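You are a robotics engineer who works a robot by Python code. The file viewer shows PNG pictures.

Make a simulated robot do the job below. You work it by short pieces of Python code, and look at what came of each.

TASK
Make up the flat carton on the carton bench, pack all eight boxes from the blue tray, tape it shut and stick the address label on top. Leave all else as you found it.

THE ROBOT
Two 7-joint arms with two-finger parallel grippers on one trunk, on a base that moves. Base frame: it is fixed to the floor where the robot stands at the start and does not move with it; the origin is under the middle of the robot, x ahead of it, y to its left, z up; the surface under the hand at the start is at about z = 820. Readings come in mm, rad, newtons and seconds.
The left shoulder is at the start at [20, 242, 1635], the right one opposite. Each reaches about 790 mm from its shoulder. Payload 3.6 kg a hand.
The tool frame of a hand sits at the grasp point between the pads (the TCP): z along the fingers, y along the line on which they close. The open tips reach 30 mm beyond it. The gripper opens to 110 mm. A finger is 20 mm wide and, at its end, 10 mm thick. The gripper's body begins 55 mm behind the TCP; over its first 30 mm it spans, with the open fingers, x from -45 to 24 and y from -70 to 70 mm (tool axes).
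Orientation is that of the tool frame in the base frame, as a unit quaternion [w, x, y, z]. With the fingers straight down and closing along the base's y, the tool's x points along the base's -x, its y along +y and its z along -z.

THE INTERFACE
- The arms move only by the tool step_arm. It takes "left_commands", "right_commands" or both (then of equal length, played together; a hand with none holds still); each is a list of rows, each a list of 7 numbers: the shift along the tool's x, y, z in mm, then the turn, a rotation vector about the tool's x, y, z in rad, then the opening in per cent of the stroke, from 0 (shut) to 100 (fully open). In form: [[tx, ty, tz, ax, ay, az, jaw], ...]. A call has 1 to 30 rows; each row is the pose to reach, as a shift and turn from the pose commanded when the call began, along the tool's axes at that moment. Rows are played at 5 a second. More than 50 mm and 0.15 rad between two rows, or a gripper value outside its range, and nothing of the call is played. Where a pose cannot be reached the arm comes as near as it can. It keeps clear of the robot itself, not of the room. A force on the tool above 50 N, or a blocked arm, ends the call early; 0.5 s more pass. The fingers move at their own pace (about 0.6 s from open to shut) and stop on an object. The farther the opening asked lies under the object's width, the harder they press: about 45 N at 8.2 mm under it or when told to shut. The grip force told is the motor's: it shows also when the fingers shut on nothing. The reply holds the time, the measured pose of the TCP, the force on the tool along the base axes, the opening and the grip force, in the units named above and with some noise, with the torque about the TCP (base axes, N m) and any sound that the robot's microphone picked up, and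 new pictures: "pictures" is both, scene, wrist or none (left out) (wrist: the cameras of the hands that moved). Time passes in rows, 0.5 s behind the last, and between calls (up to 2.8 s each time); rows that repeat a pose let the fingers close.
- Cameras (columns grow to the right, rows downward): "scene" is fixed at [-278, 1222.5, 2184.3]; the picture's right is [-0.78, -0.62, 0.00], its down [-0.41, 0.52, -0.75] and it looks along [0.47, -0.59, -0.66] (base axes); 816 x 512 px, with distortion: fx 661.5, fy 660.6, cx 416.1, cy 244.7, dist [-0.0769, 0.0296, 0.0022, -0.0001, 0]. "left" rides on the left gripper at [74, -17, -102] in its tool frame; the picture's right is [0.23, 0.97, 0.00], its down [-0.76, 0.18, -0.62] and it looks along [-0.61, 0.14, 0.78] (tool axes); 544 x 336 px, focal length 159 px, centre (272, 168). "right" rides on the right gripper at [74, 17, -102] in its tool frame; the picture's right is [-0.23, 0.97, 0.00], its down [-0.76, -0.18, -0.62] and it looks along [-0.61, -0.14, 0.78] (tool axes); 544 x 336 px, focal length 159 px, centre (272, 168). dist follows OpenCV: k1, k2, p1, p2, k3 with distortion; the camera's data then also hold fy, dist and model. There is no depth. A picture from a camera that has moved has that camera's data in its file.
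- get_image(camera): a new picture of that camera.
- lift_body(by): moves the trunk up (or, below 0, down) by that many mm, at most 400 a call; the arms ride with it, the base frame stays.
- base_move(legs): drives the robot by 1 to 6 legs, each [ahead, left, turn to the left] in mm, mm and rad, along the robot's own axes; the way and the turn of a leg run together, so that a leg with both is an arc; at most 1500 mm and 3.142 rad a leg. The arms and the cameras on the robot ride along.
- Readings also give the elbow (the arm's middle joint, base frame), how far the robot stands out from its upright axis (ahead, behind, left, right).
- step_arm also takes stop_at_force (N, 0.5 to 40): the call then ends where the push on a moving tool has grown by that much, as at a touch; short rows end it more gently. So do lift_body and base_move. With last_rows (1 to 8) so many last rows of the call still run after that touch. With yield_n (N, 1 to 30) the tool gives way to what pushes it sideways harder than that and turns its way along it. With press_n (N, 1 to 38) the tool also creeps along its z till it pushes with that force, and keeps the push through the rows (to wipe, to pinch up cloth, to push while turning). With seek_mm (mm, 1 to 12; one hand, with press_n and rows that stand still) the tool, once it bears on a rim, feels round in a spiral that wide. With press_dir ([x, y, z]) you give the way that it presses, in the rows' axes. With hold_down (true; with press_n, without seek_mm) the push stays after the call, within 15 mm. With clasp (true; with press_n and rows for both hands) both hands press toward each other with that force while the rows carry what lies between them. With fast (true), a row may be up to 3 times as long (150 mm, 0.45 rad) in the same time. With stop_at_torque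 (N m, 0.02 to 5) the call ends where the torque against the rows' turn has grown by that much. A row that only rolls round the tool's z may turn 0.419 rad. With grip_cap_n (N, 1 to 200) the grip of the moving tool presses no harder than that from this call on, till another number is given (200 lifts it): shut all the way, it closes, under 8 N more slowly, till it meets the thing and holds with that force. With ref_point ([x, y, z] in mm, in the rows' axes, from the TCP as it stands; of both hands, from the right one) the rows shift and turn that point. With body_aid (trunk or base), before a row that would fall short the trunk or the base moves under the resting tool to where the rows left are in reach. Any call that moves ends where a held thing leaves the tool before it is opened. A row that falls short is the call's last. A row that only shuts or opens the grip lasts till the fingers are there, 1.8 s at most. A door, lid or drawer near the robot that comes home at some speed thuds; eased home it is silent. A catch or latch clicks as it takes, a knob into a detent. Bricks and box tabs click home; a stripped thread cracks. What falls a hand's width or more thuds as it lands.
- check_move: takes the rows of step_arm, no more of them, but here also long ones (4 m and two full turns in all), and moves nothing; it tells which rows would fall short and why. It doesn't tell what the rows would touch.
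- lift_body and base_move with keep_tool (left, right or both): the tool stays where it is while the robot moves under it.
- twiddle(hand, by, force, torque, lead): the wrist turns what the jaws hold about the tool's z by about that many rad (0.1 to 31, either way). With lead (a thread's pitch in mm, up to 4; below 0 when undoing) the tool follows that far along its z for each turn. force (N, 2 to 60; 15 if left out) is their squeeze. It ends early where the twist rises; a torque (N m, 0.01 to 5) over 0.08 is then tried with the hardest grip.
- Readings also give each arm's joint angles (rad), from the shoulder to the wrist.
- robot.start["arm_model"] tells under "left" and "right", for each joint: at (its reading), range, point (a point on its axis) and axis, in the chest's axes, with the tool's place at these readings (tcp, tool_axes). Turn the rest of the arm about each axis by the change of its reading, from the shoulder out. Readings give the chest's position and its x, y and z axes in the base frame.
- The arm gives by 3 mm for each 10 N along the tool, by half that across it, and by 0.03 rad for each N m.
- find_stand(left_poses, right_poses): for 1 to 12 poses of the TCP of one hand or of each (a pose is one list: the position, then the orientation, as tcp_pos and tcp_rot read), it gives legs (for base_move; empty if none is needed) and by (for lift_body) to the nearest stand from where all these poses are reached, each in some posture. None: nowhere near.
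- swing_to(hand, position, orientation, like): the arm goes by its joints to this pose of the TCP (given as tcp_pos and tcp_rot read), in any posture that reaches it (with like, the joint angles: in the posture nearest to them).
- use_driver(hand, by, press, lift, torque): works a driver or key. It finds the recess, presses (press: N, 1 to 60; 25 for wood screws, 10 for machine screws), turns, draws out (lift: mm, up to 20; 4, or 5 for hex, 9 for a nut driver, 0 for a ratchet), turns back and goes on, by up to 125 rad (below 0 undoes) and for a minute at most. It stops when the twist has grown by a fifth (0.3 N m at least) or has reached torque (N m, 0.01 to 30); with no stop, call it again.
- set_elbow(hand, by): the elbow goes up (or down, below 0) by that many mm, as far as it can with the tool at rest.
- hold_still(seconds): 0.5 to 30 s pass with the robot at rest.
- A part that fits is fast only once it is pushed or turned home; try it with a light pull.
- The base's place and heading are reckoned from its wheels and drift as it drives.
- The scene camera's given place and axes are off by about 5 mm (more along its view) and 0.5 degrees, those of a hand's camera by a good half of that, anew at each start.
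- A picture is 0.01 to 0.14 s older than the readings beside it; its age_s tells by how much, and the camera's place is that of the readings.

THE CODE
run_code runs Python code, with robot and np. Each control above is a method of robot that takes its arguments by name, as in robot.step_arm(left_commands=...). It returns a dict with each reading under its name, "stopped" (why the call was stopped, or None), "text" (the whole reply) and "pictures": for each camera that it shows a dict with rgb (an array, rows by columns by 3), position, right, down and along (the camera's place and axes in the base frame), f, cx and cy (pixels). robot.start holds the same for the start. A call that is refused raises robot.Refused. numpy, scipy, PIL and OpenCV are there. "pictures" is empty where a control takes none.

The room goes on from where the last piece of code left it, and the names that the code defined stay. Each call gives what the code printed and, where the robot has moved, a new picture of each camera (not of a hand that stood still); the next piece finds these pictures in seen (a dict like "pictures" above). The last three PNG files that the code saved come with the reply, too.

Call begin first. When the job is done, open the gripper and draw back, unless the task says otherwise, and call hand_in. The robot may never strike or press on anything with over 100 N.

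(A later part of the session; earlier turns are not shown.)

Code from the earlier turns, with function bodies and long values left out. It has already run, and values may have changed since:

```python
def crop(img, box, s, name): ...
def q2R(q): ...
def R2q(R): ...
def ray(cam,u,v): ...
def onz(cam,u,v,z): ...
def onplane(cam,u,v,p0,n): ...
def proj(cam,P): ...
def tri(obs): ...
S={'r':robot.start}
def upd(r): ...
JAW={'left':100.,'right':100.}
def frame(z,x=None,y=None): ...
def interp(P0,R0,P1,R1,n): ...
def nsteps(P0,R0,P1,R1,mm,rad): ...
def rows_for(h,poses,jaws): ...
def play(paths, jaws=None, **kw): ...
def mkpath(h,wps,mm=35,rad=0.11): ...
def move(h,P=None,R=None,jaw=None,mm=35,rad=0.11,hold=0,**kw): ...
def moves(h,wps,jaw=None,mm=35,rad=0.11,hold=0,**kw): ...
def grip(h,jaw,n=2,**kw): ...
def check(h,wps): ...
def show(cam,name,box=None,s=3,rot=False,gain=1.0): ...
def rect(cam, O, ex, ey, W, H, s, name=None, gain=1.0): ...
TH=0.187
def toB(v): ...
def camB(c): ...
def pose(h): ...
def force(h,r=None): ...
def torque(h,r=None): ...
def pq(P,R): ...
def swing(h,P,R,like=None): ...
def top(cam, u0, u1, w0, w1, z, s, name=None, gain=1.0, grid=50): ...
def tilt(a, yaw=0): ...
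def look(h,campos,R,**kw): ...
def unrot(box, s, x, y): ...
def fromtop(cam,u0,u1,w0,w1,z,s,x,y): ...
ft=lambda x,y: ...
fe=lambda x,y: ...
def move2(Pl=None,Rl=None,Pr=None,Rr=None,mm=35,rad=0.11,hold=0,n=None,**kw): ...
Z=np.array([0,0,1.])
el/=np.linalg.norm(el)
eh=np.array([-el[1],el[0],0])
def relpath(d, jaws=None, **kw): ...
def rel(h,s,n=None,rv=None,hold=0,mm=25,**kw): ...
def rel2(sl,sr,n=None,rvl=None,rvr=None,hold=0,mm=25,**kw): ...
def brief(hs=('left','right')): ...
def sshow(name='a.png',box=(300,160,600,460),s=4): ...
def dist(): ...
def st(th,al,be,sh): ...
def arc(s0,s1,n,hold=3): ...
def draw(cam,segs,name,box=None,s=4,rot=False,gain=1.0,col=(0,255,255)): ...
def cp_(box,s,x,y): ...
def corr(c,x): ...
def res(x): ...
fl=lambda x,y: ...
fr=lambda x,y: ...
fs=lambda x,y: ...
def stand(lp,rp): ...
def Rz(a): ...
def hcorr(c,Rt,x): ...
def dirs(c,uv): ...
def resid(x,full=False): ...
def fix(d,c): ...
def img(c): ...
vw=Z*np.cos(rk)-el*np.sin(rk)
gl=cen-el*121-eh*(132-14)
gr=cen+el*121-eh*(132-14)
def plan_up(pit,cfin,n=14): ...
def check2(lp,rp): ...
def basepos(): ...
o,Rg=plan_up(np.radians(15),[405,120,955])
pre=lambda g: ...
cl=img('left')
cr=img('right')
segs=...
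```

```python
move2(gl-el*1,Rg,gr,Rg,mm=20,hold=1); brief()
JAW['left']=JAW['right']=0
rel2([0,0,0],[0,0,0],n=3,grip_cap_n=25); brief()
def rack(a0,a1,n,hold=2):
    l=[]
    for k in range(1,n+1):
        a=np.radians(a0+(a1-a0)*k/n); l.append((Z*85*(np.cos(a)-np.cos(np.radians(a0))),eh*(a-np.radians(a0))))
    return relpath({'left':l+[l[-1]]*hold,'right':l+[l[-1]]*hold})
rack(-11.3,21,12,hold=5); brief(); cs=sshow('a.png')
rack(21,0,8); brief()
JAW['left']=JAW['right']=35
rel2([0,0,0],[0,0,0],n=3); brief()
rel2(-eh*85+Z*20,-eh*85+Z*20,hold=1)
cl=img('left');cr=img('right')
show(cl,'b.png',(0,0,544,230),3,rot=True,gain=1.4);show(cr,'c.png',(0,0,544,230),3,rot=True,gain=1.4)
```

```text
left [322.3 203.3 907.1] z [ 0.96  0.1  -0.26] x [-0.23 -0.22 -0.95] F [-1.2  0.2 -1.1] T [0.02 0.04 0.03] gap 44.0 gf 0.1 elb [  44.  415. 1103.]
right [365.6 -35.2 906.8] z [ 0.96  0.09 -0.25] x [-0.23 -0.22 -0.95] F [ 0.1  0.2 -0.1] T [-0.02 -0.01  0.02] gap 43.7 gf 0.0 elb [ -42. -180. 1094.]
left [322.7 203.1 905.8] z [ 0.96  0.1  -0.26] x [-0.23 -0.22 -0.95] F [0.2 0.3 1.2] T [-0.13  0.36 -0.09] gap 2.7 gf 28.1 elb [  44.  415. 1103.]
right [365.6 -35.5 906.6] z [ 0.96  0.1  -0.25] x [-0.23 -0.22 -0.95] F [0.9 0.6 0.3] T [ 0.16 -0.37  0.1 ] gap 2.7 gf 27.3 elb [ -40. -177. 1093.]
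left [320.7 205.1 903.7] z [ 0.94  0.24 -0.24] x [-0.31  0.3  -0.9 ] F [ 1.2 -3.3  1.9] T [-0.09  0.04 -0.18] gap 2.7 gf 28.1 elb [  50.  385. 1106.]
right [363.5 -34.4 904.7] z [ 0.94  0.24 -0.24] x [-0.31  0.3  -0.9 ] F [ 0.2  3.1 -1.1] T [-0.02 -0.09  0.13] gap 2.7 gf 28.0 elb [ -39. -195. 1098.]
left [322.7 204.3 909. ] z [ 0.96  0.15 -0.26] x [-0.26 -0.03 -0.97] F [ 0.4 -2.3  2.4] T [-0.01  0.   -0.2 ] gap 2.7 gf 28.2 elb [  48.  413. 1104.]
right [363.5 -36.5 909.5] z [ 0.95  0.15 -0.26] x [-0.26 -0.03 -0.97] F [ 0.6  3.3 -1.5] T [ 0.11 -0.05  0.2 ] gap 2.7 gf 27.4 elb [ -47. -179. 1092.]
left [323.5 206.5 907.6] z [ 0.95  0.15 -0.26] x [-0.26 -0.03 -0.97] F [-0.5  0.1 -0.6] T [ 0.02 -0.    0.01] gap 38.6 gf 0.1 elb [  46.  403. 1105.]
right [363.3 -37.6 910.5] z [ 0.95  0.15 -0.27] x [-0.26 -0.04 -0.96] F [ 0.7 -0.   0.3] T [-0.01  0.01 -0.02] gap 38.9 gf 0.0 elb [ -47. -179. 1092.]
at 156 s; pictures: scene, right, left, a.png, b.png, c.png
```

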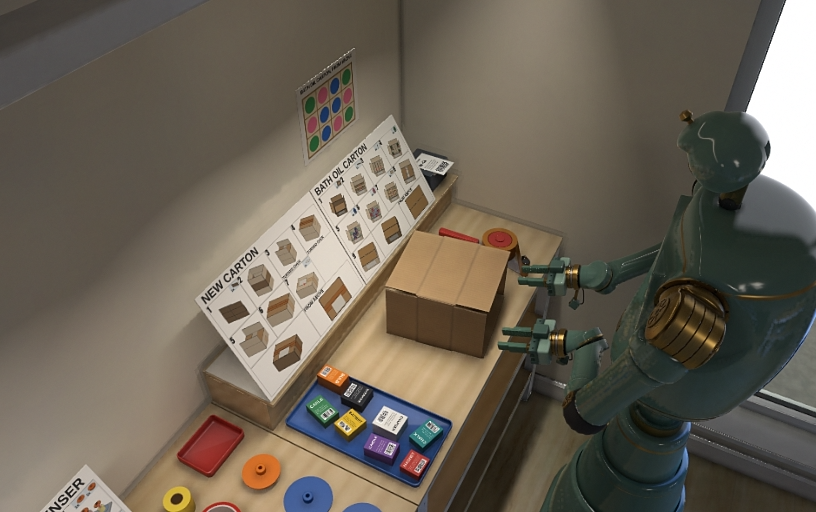

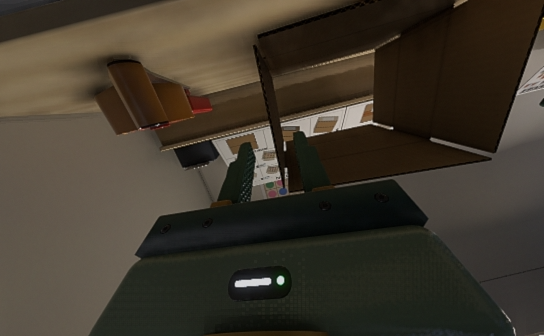

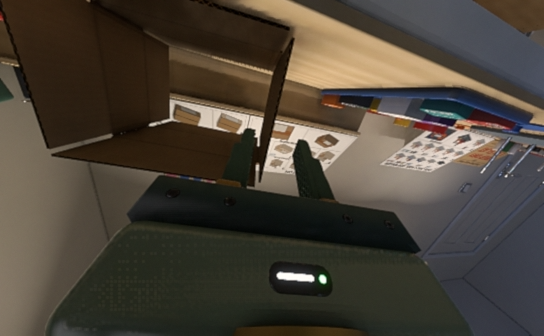

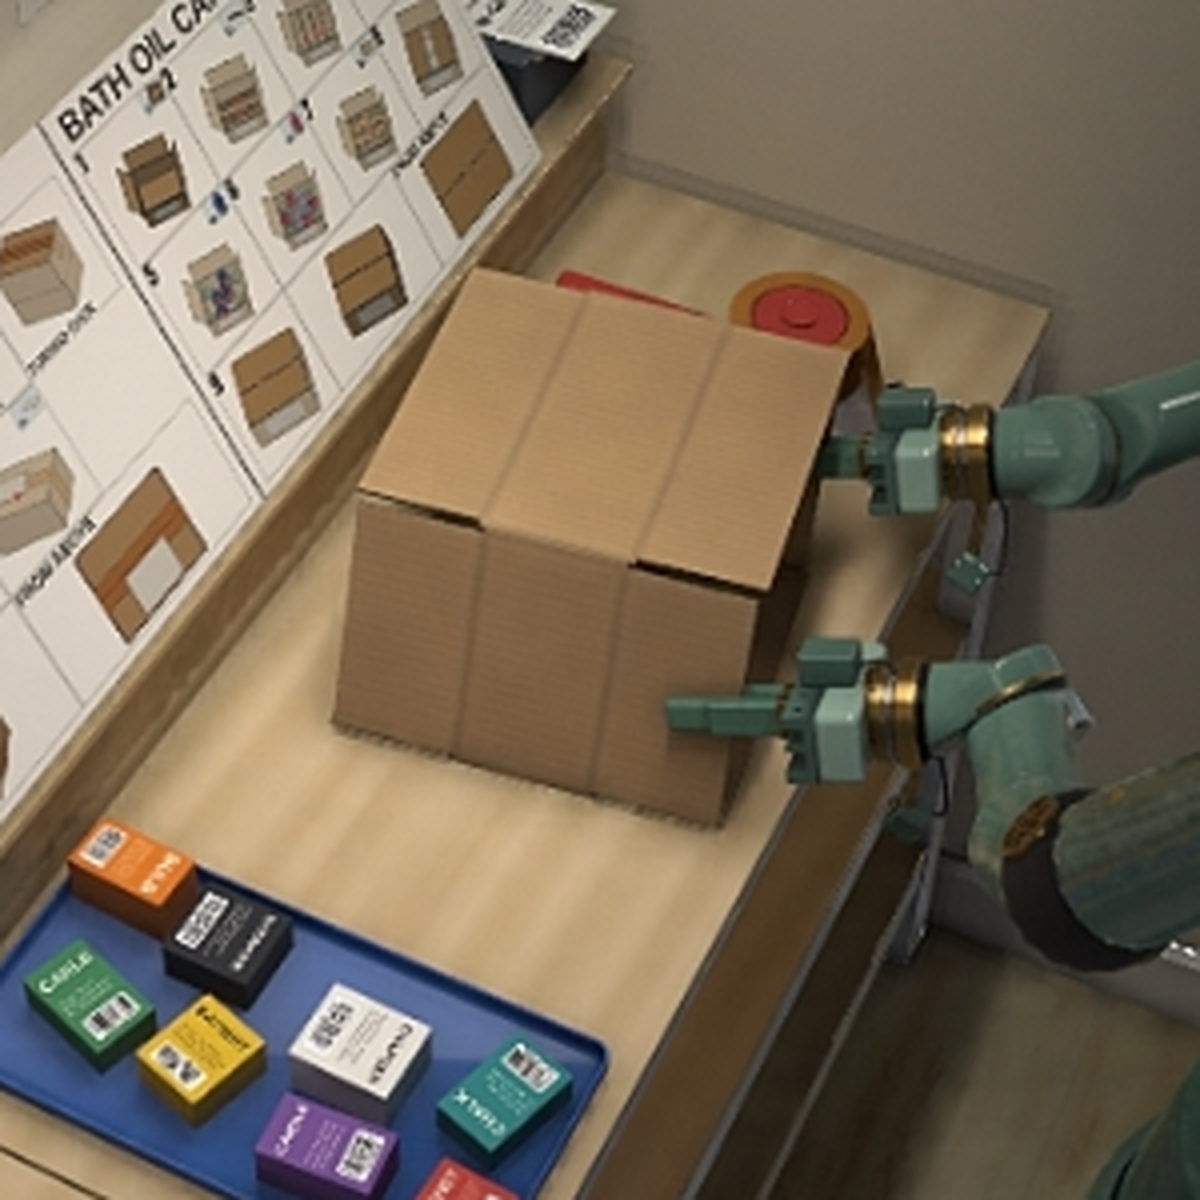

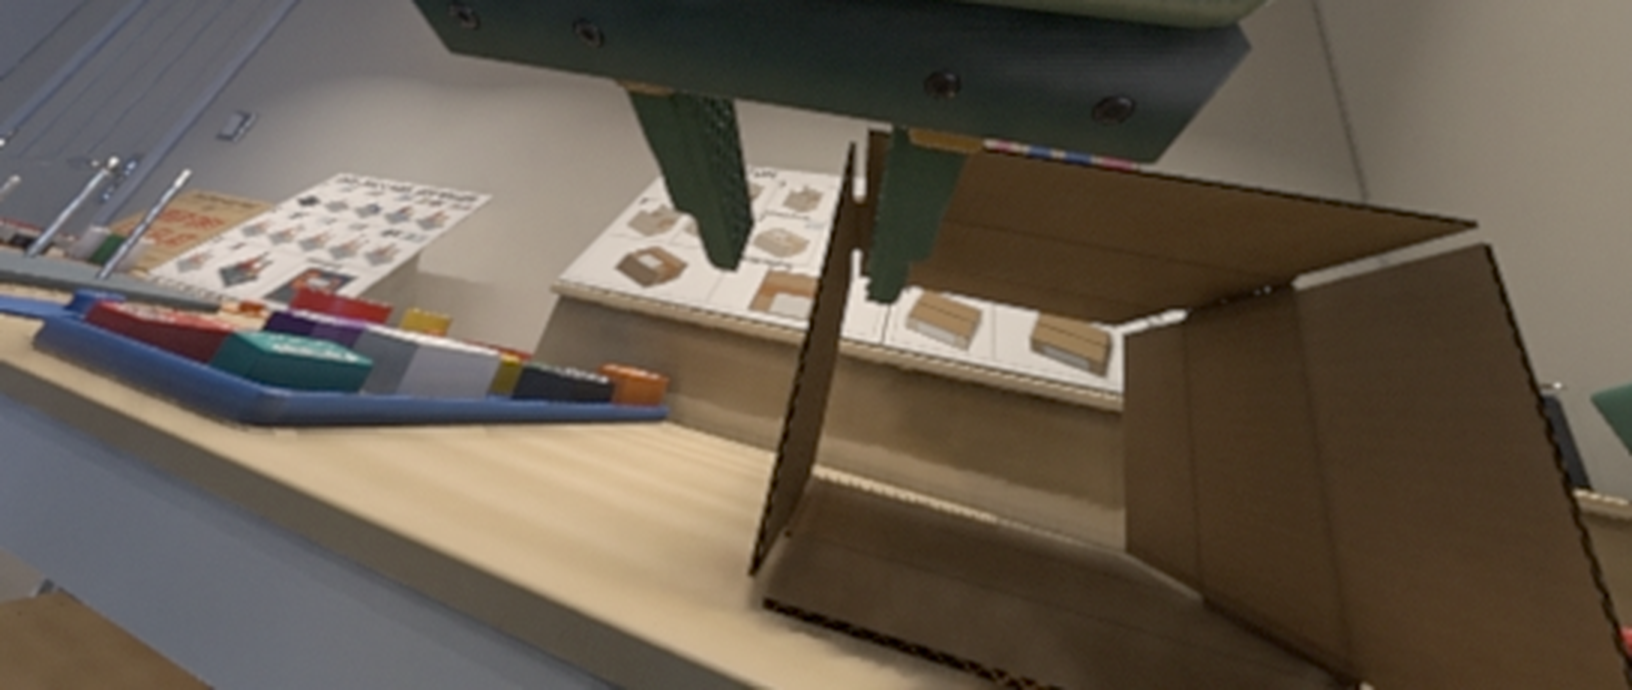

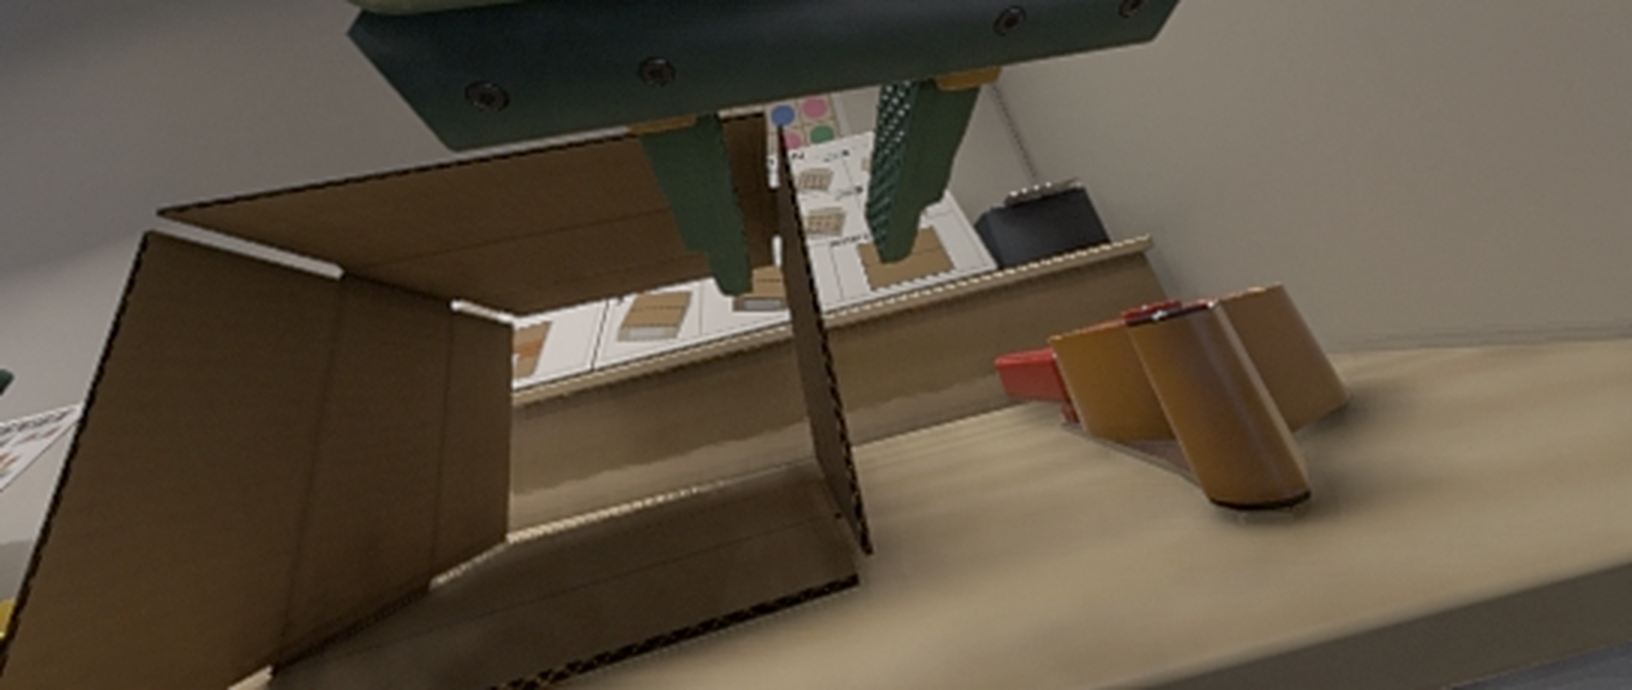

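```python
LT=tri([fl(853,143),fr(148,232)]); RT=tri([fl(1488,246),fr(782,127)]); print(LT,RT)
LB=onplane(*fl(754,574),LT[0],eh); RB_=onplane(*fr(869,553),RT[0],eh); print(LB,RB_)
print('lean L',np.degrees(np.arctan2((LT[0]-LB)@el,(LT[0]-LB)[2])),'lean R',np.degrees(np.arctan2((RT[0]-RB_)@el,(RT[0]-RB_)[2])))
print(tri([fl(1297,288),fr(773,185)]),tri([fl(1125,333),fr(776,262)]),tri([fl(858,200),fr(342,277)]))
```

```text
(array([310.571, 202.123, 989.778]), [0.7, 0.7]) (array([347.824, -40.786, 988.911]), [0.5, 0.5])
[310.239 204.235 826.202] [347.192 -36.774 827.81 ]
lean L 0.7486022693501475 lean R 1.4444240440075395
(array([423.689, -24.223, 991.695]), [3.5, 3.5]) (array([593.553,   3.235, 989.384]), [2.9, 2.9]) (array([392.388, 211.93 , 993.302]), [2.1, 2.1])
at 156 s; pictures: none, as the robot has not moved
```

```python
vw=Z.copy(); nw=el.copy()
gl=np.array([310.4,203.2,907])+eh*14; gr=np.array([347.5,-38.8,907])+eh*14
cen=(gl+gr)/2+eh*(132-14); cen[2]=906.5
o,Rg=plan_up(np.radians(15),[405,130,955],n=20)
print(check2([(gl,Rg)]+o['left'],[(gr,Rg)]+o['right']))
move2(gl,Rg,gr,Rg,mm=20,hold=1)
JAW['left']=JAW['right']=0
rel2([0,0,0],[0,0,0],n=3,grip_cap_n=35); brief()
play({h:o[h][:11] for h in o}); brief(); cs=sshow('a.png')
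```

```text
every row is in reach
left [323.8 205.4 906.4] z [ 0.95  0.15 -0.26] x [-0.26 -0.04 -0.96] F [ 0.8 -1.2  0.2] T [ 0.06 -0.06 -0.08] gap 2.3 gf 42.7 elb [  47.  407. 1107.]
right [361.2 -35.3 908.5] z [ 0.95  0.15 -0.26] x [-0.25 -0.04 -0.97] F [0.5 2.5 0.2] T [0.04 0.   0.1 ] gap 2.7 gf 39.0 elb [ -46. -184. 1091.]
left [ 338.7  229.8 1075.5] z [ 0.5   0.06 -0.86] x [-0.86 -0.05 -0.5 ] F [-0.  -2.9  0.2] T [-0.21 -0.06 -0.17] gap 2.3 gf 43.6 elb [  90.  442. 1136.]
right [ 356.3  -15.3 1071.1] z [ 0.5   0.07 -0.87] x [-0.86 -0.05 -0.5 ] F [-0.   3.1 -0.7] T [0.19 0.15 0.15] gap 2.7 gf 39.1 elb [  66. -234. 1180.]
at 162 s; pictures: scene, right, left, a.png
```

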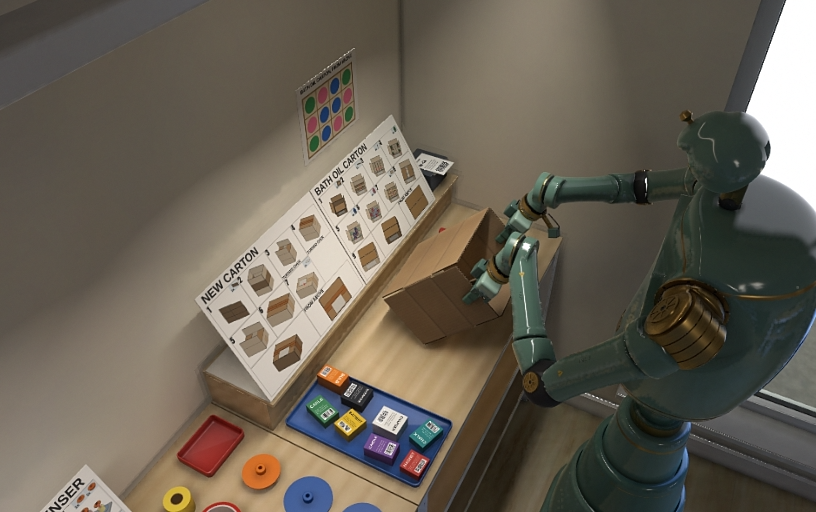

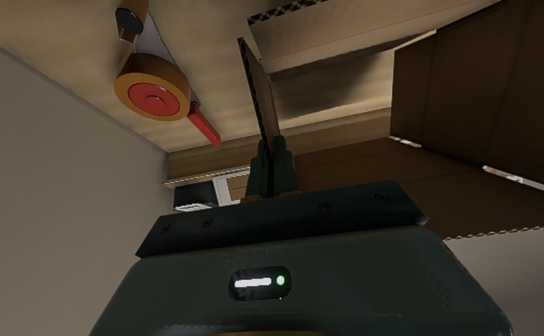

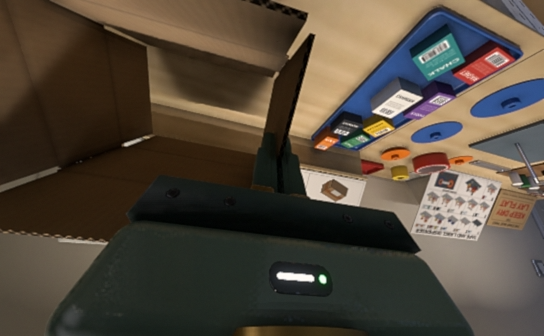

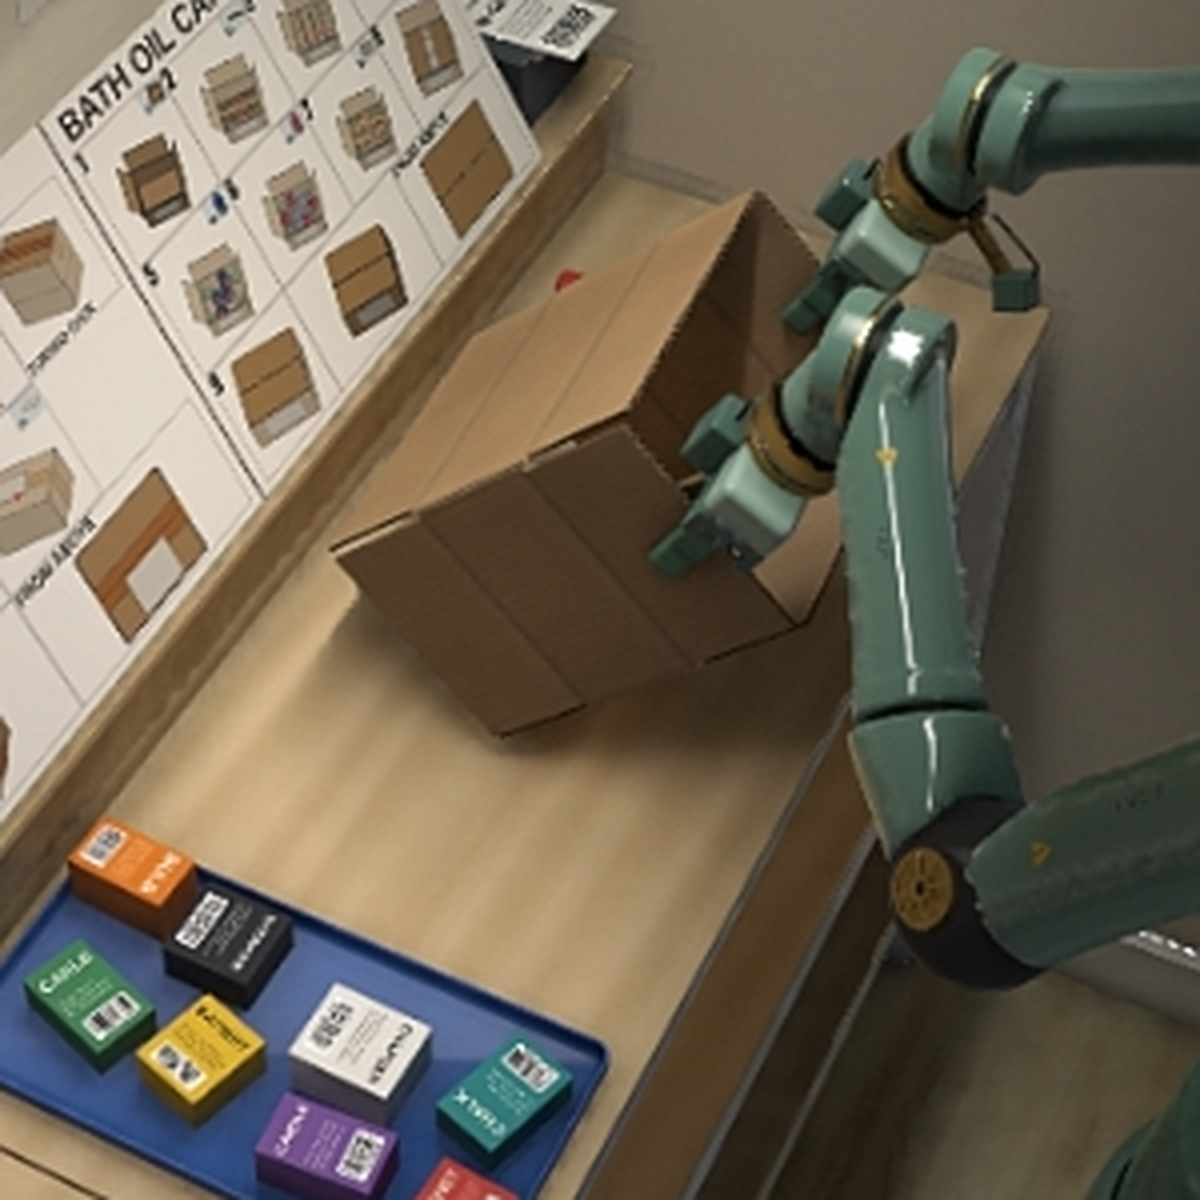

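```python
pa={'left':[(P+np.array([0,-1.5,0]),R) for P,R in o['left'][11:]],'right':[(P+np.array([0,1.5,0]),R) for P,R in o['right'][11:]]}
play(pa); brief()
upd(robot.base_move(legs=[[45,0,0]])); brief(); print(basepos())
rel2([0,0,-25],[0,0,-25],n=12,stop_at_force=2.5); brief(); cs=sshow('a.png')
```

```text
left [ 409.2  251.8 1084.5] z [-0.26 -0.   -0.97] x [-0.97 -0.    0.26] F [-0.5 -1.8 -0.5] T [-0.17 -0.55 -0.09] gap 2.3 gf 43.4 elb [ 185.  352. 1290.]
right [ 407.3    7.5 1085.6] z [-0.26 -0.   -0.96] x [-0.96  0.    0.26] F [-0.8  1.9 -0.2] T [0.07 0.56 0.08] gap 2.7 gf 39.2 elb [ 186.  -95. 1272.]
left [ 455.3  250.9 1083.3] z [-0.26 -0.   -0.97] x [-0.97 -0.    0.26] F [ 0.8 -2.5 -0.4] T [-0.2  -0.21 -0.1 ] gap 2.3 gf 43.0 elb [ 232.  353. 1292.]
right [ 454.9    8.9 1085.7] z [-0.26 -0.   -0.96] x [-0.96  0.    0.26] F [0.  2.2 0. ] T [0.13 0.25 0.11] gap 2.7 gf 39.3 elb [ 230.  -93. 1274.]
(array([-95.5, 179.8]), 0.0, array([ -80.,  178., 1378.]))
STOPPED: stopped in row 7 (right hand): the force on the tool changed by as much as was asked; the 
left [ 454.1  251.3 1074.2] z [-0.26 -0.   -0.97] x [-0.97 -0.    0.26] F [-0.7  0.8 -0.8] T [ 0.01 -0.05 -0.06] gap 2.3 gf 42.7 elb [ 231.  349. 1295.]
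right [ 452.9    7.8 1075.7] z [-0.26 -0.01 -0.97] x [-0.97 -0.    0.26] F [-0.1 -0.6 -1.3] T [-0.03  0.09  0.02] gap 2.7 gf 39.8 elb [ 232.  -89. 1269.]
at 167 s; pictures: scene, right, left, a.png
```

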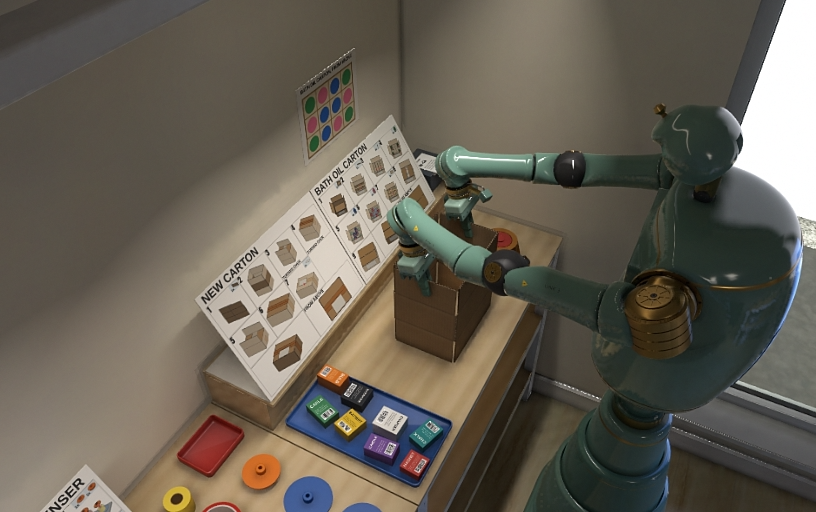

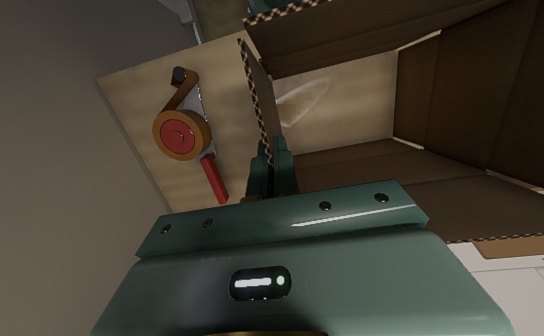

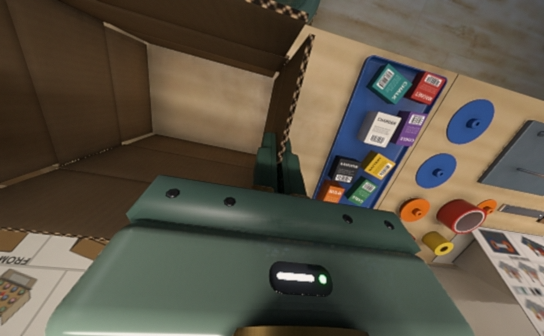

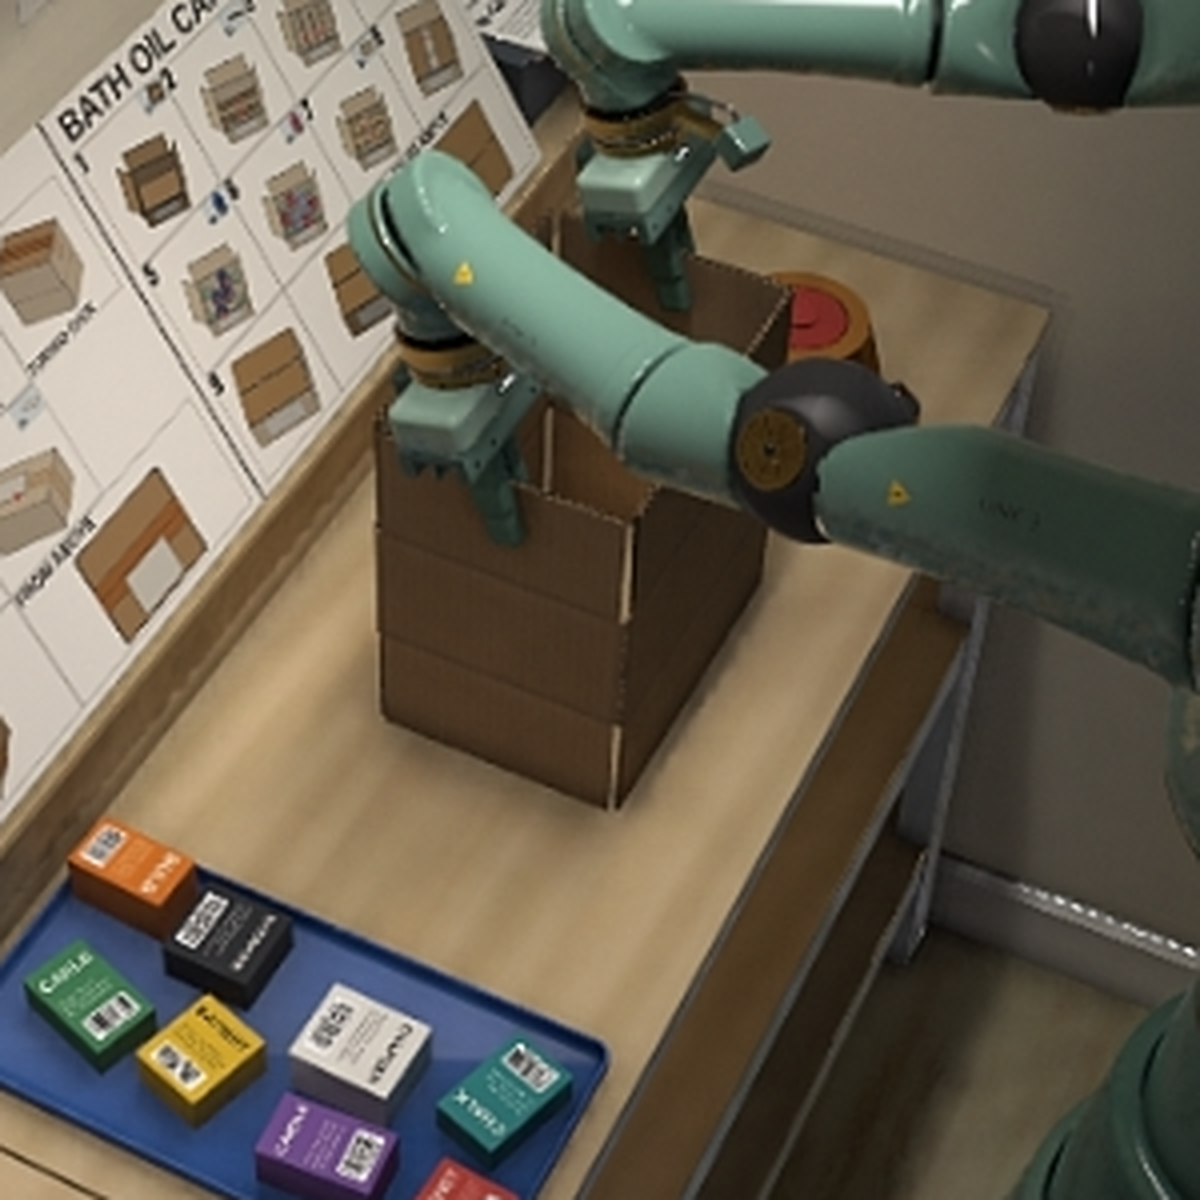

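```python
JAW['left']=JAW['right']=30
rel2([0,0,0],[0,0,0],n=3)
rel2([15,0,75],[15,0,75]); 
upd(robot.lift_body(by=60))
U=np.array([1.,0,0]); Wv=np.array([0,1.,0])
def Rlean(sg,lam):  # hand on side sg (+1 left), camera outward, leaning outward by lam
    return frame(-Z*np.cos(lam)-sg*Wv*np.sin(lam),x=sg*Wv)
move2([453,270,1200],Rlean(1,0.0),[453,-10,1200],Rlean(-1,0.0),hold=1); brief()
cl=img('left');cr=img('right')
top(cl,330,580,-30,290,1088,3.5,'a.png');top(cr,330,580,-30,290,1088,3.5,'b.png'); cs=sshow('c.png')
```

```text
left [ 453.3  270.2 1201.7] z [-0.  0. -1.] x [0. 1. 0.] F [0.8 0.  0.4] T [-0.    0.03  0.  ] gap 32.7 gf 0.1 elb [ 217.  417. 1312.]
right [ 453.3  -11.  1198.4] z [-0. -0. -1.] x [-0. -1.  0.] F [-0.3  0.6 -0.8] T [0.02 0.03 0.  ] gap 32.6 gf 0.1 elb [ 206. -140. 1312.]
at 175 s; pictures: scene, right, left, a.png, b.png, c.png
```

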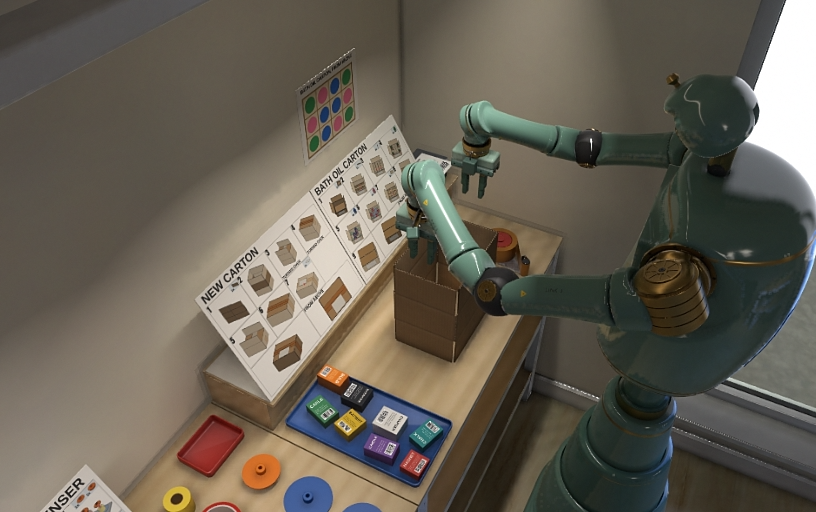

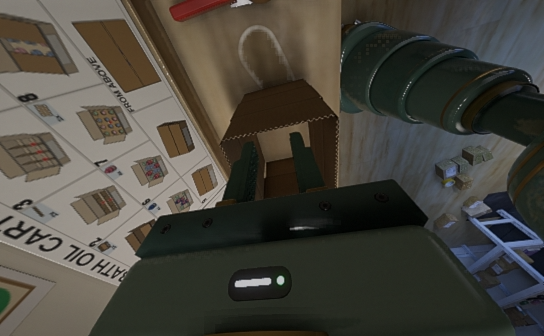

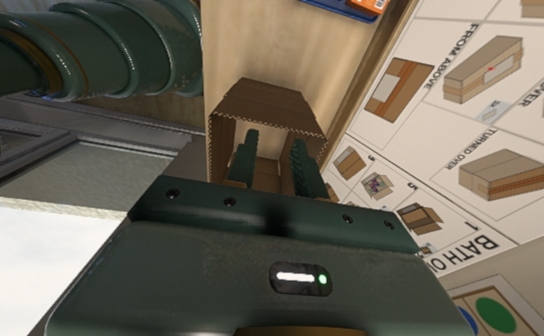

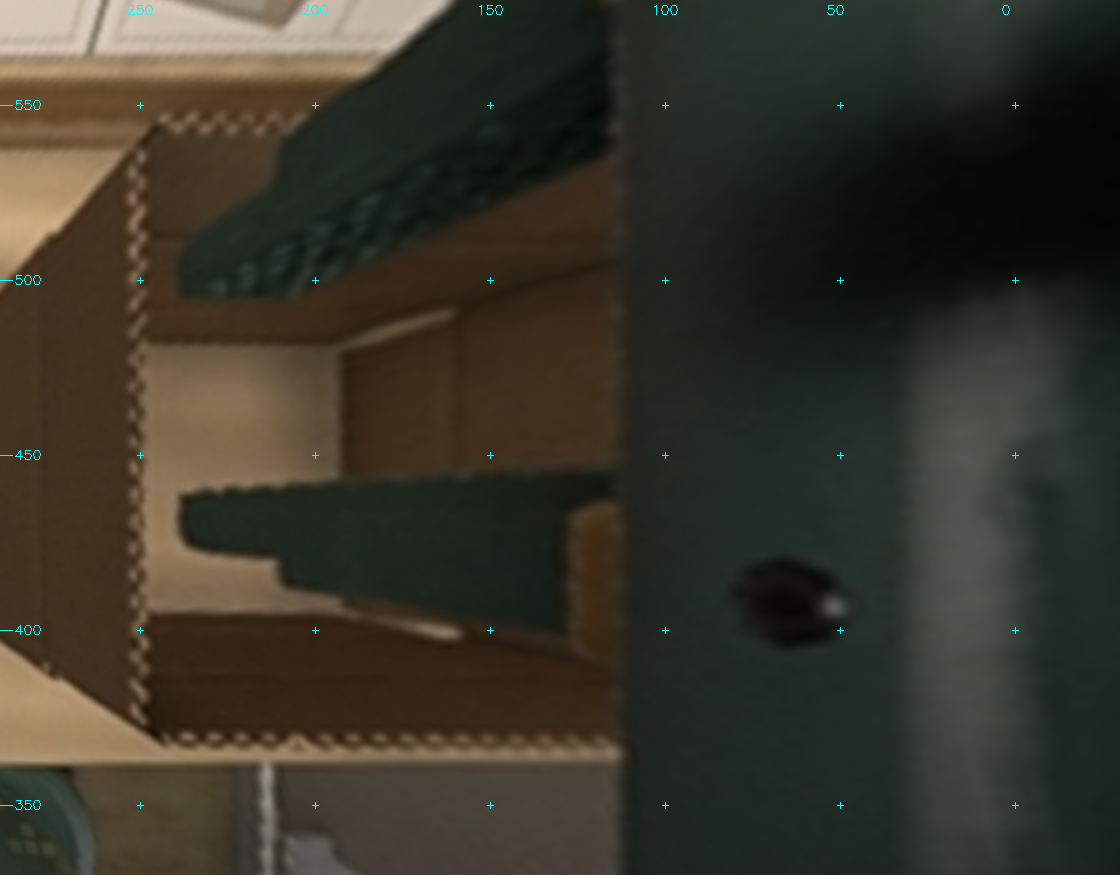

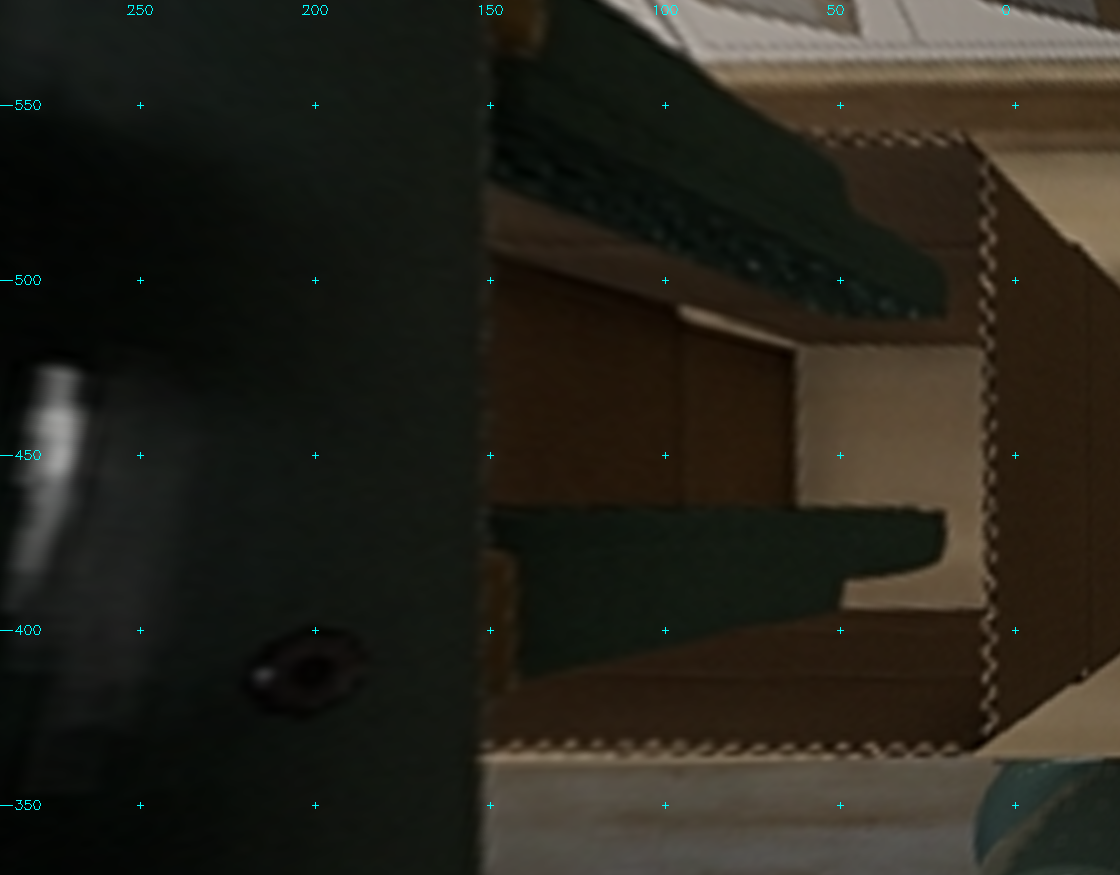

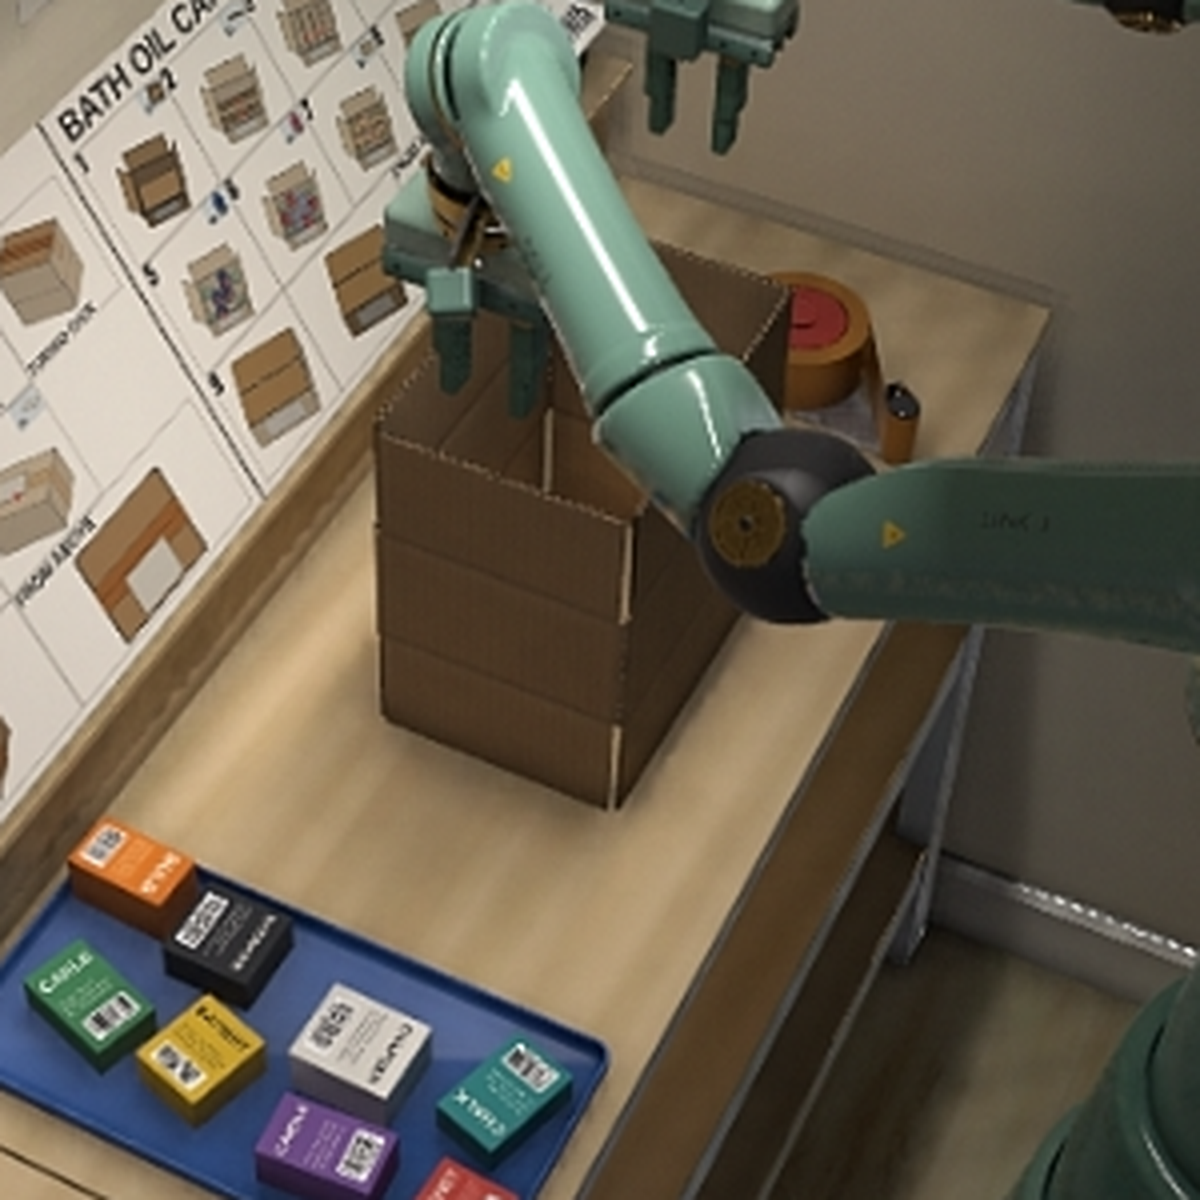

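```python
def flap_pose(H,out,a,r,R,clear=1.5,half=10,ax=0):
    # H hinge point, out = outward horizontal unit, a fold angle from upright (inward +), r radius of tip centre
    d=Z*np.cos(a)-out*np.sin(a); n=out*np.cos(a)+Z*np.sin(a)
    tip=H+d*r+n*(clear+half*abs(R[:,ax]@n))
    return tip-30*R[:,2]
CC=np.array([455,129.5,0]); ZH=1004
JAW['left']=JAW['right']=15
def short_path(angs,r=55,lam0=25,lam1=12):
    out={}
    for h,sg in (('left',1),('right',-1)):
        H=CC+Wv*sg*121+Z*ZH; l=[]
        for a in angs:
            lam=np.radians(lam0+(lam1-lam0)*np.clip(a/90,0,1)); R=Rlean(sg,lam)
            l.append((flap_pose(H,Wv*sg,np.radians(a),r,R),R))
        out[h]=l
    return out
sp=short_path([-18]); 
move2(sp['left'][0][0]+Z*70,sp['left'][0][1],sp['right'][0][0]+Z*70,sp['right'][0][1])
move2(*sp['left'][0],*sp['right'][0]); brief()
play(short_path(np.linspace(-12,60,13))); brief(); cs=sshow('a.png')
play(short_path(list(np.linspace(65,90,6))+[90,90])); brief(); cs=sshow('b.png')
```

```text
left [ 454.6  291.3 1080. ] z [-0.   -0.42 -0.91] x [-0.    0.91 -0.42] F [0.1 0.7 1. ] T [-0.02 -0.04 -0.01] gap 16.1 gf 0.0 elb [ 174.  445. 1240.]
right [ 454.6  -33.2 1081.6] z [-0.    0.42 -0.91] x [ 0.   -0.91 -0.42] F [-0.1  0.5 -0.3] T [-0.02  0.01  0.01] gap 16.8 gf 0.0 elb [ 166. -146. 1247.]
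left [ 453.4  214.5 1067.2] z [ 0.   -0.28 -0.96] x [ 0.    0.96 -0.28] F [1.  2.4 2.8] T [-0.01 -0.01  0.  ] gap 16.1 gf 0.0 elb [ 192.  387. 1263.]
right [ 455.8   45.4 1062.9] z [ 0.    0.28 -0.96] x [ 0.   -0.96 -0.28] F [ 0.5 -2.5  2.8] T [-0.04 -0.01  0.02] gap 16.8 gf 0.2 elb [ 179.  -93. 1250.]
left [ 455.   202.3 1035.3] z [ 0.   -0.21 -0.98] x [ 0.    0.98 -0.21] F [0.3 1.  4.6] T [ 0.01 -0.01  0.01] gap 16.3 gf 0.6 elb [ 197.  356. 1285.]
right [ 455.    58.7 1037.6] z [ 0.    0.21 -0.98] x [-0.01 -0.98 -0.21] F [ 0.6 -0.4  5.1] T [-0.06 -0.03 -0.01] gap 16.7 gf 0.1 elb [ 181.  -76. 1249.]
at 183 s; pictures: scene, right, left, a.png, b.png
```

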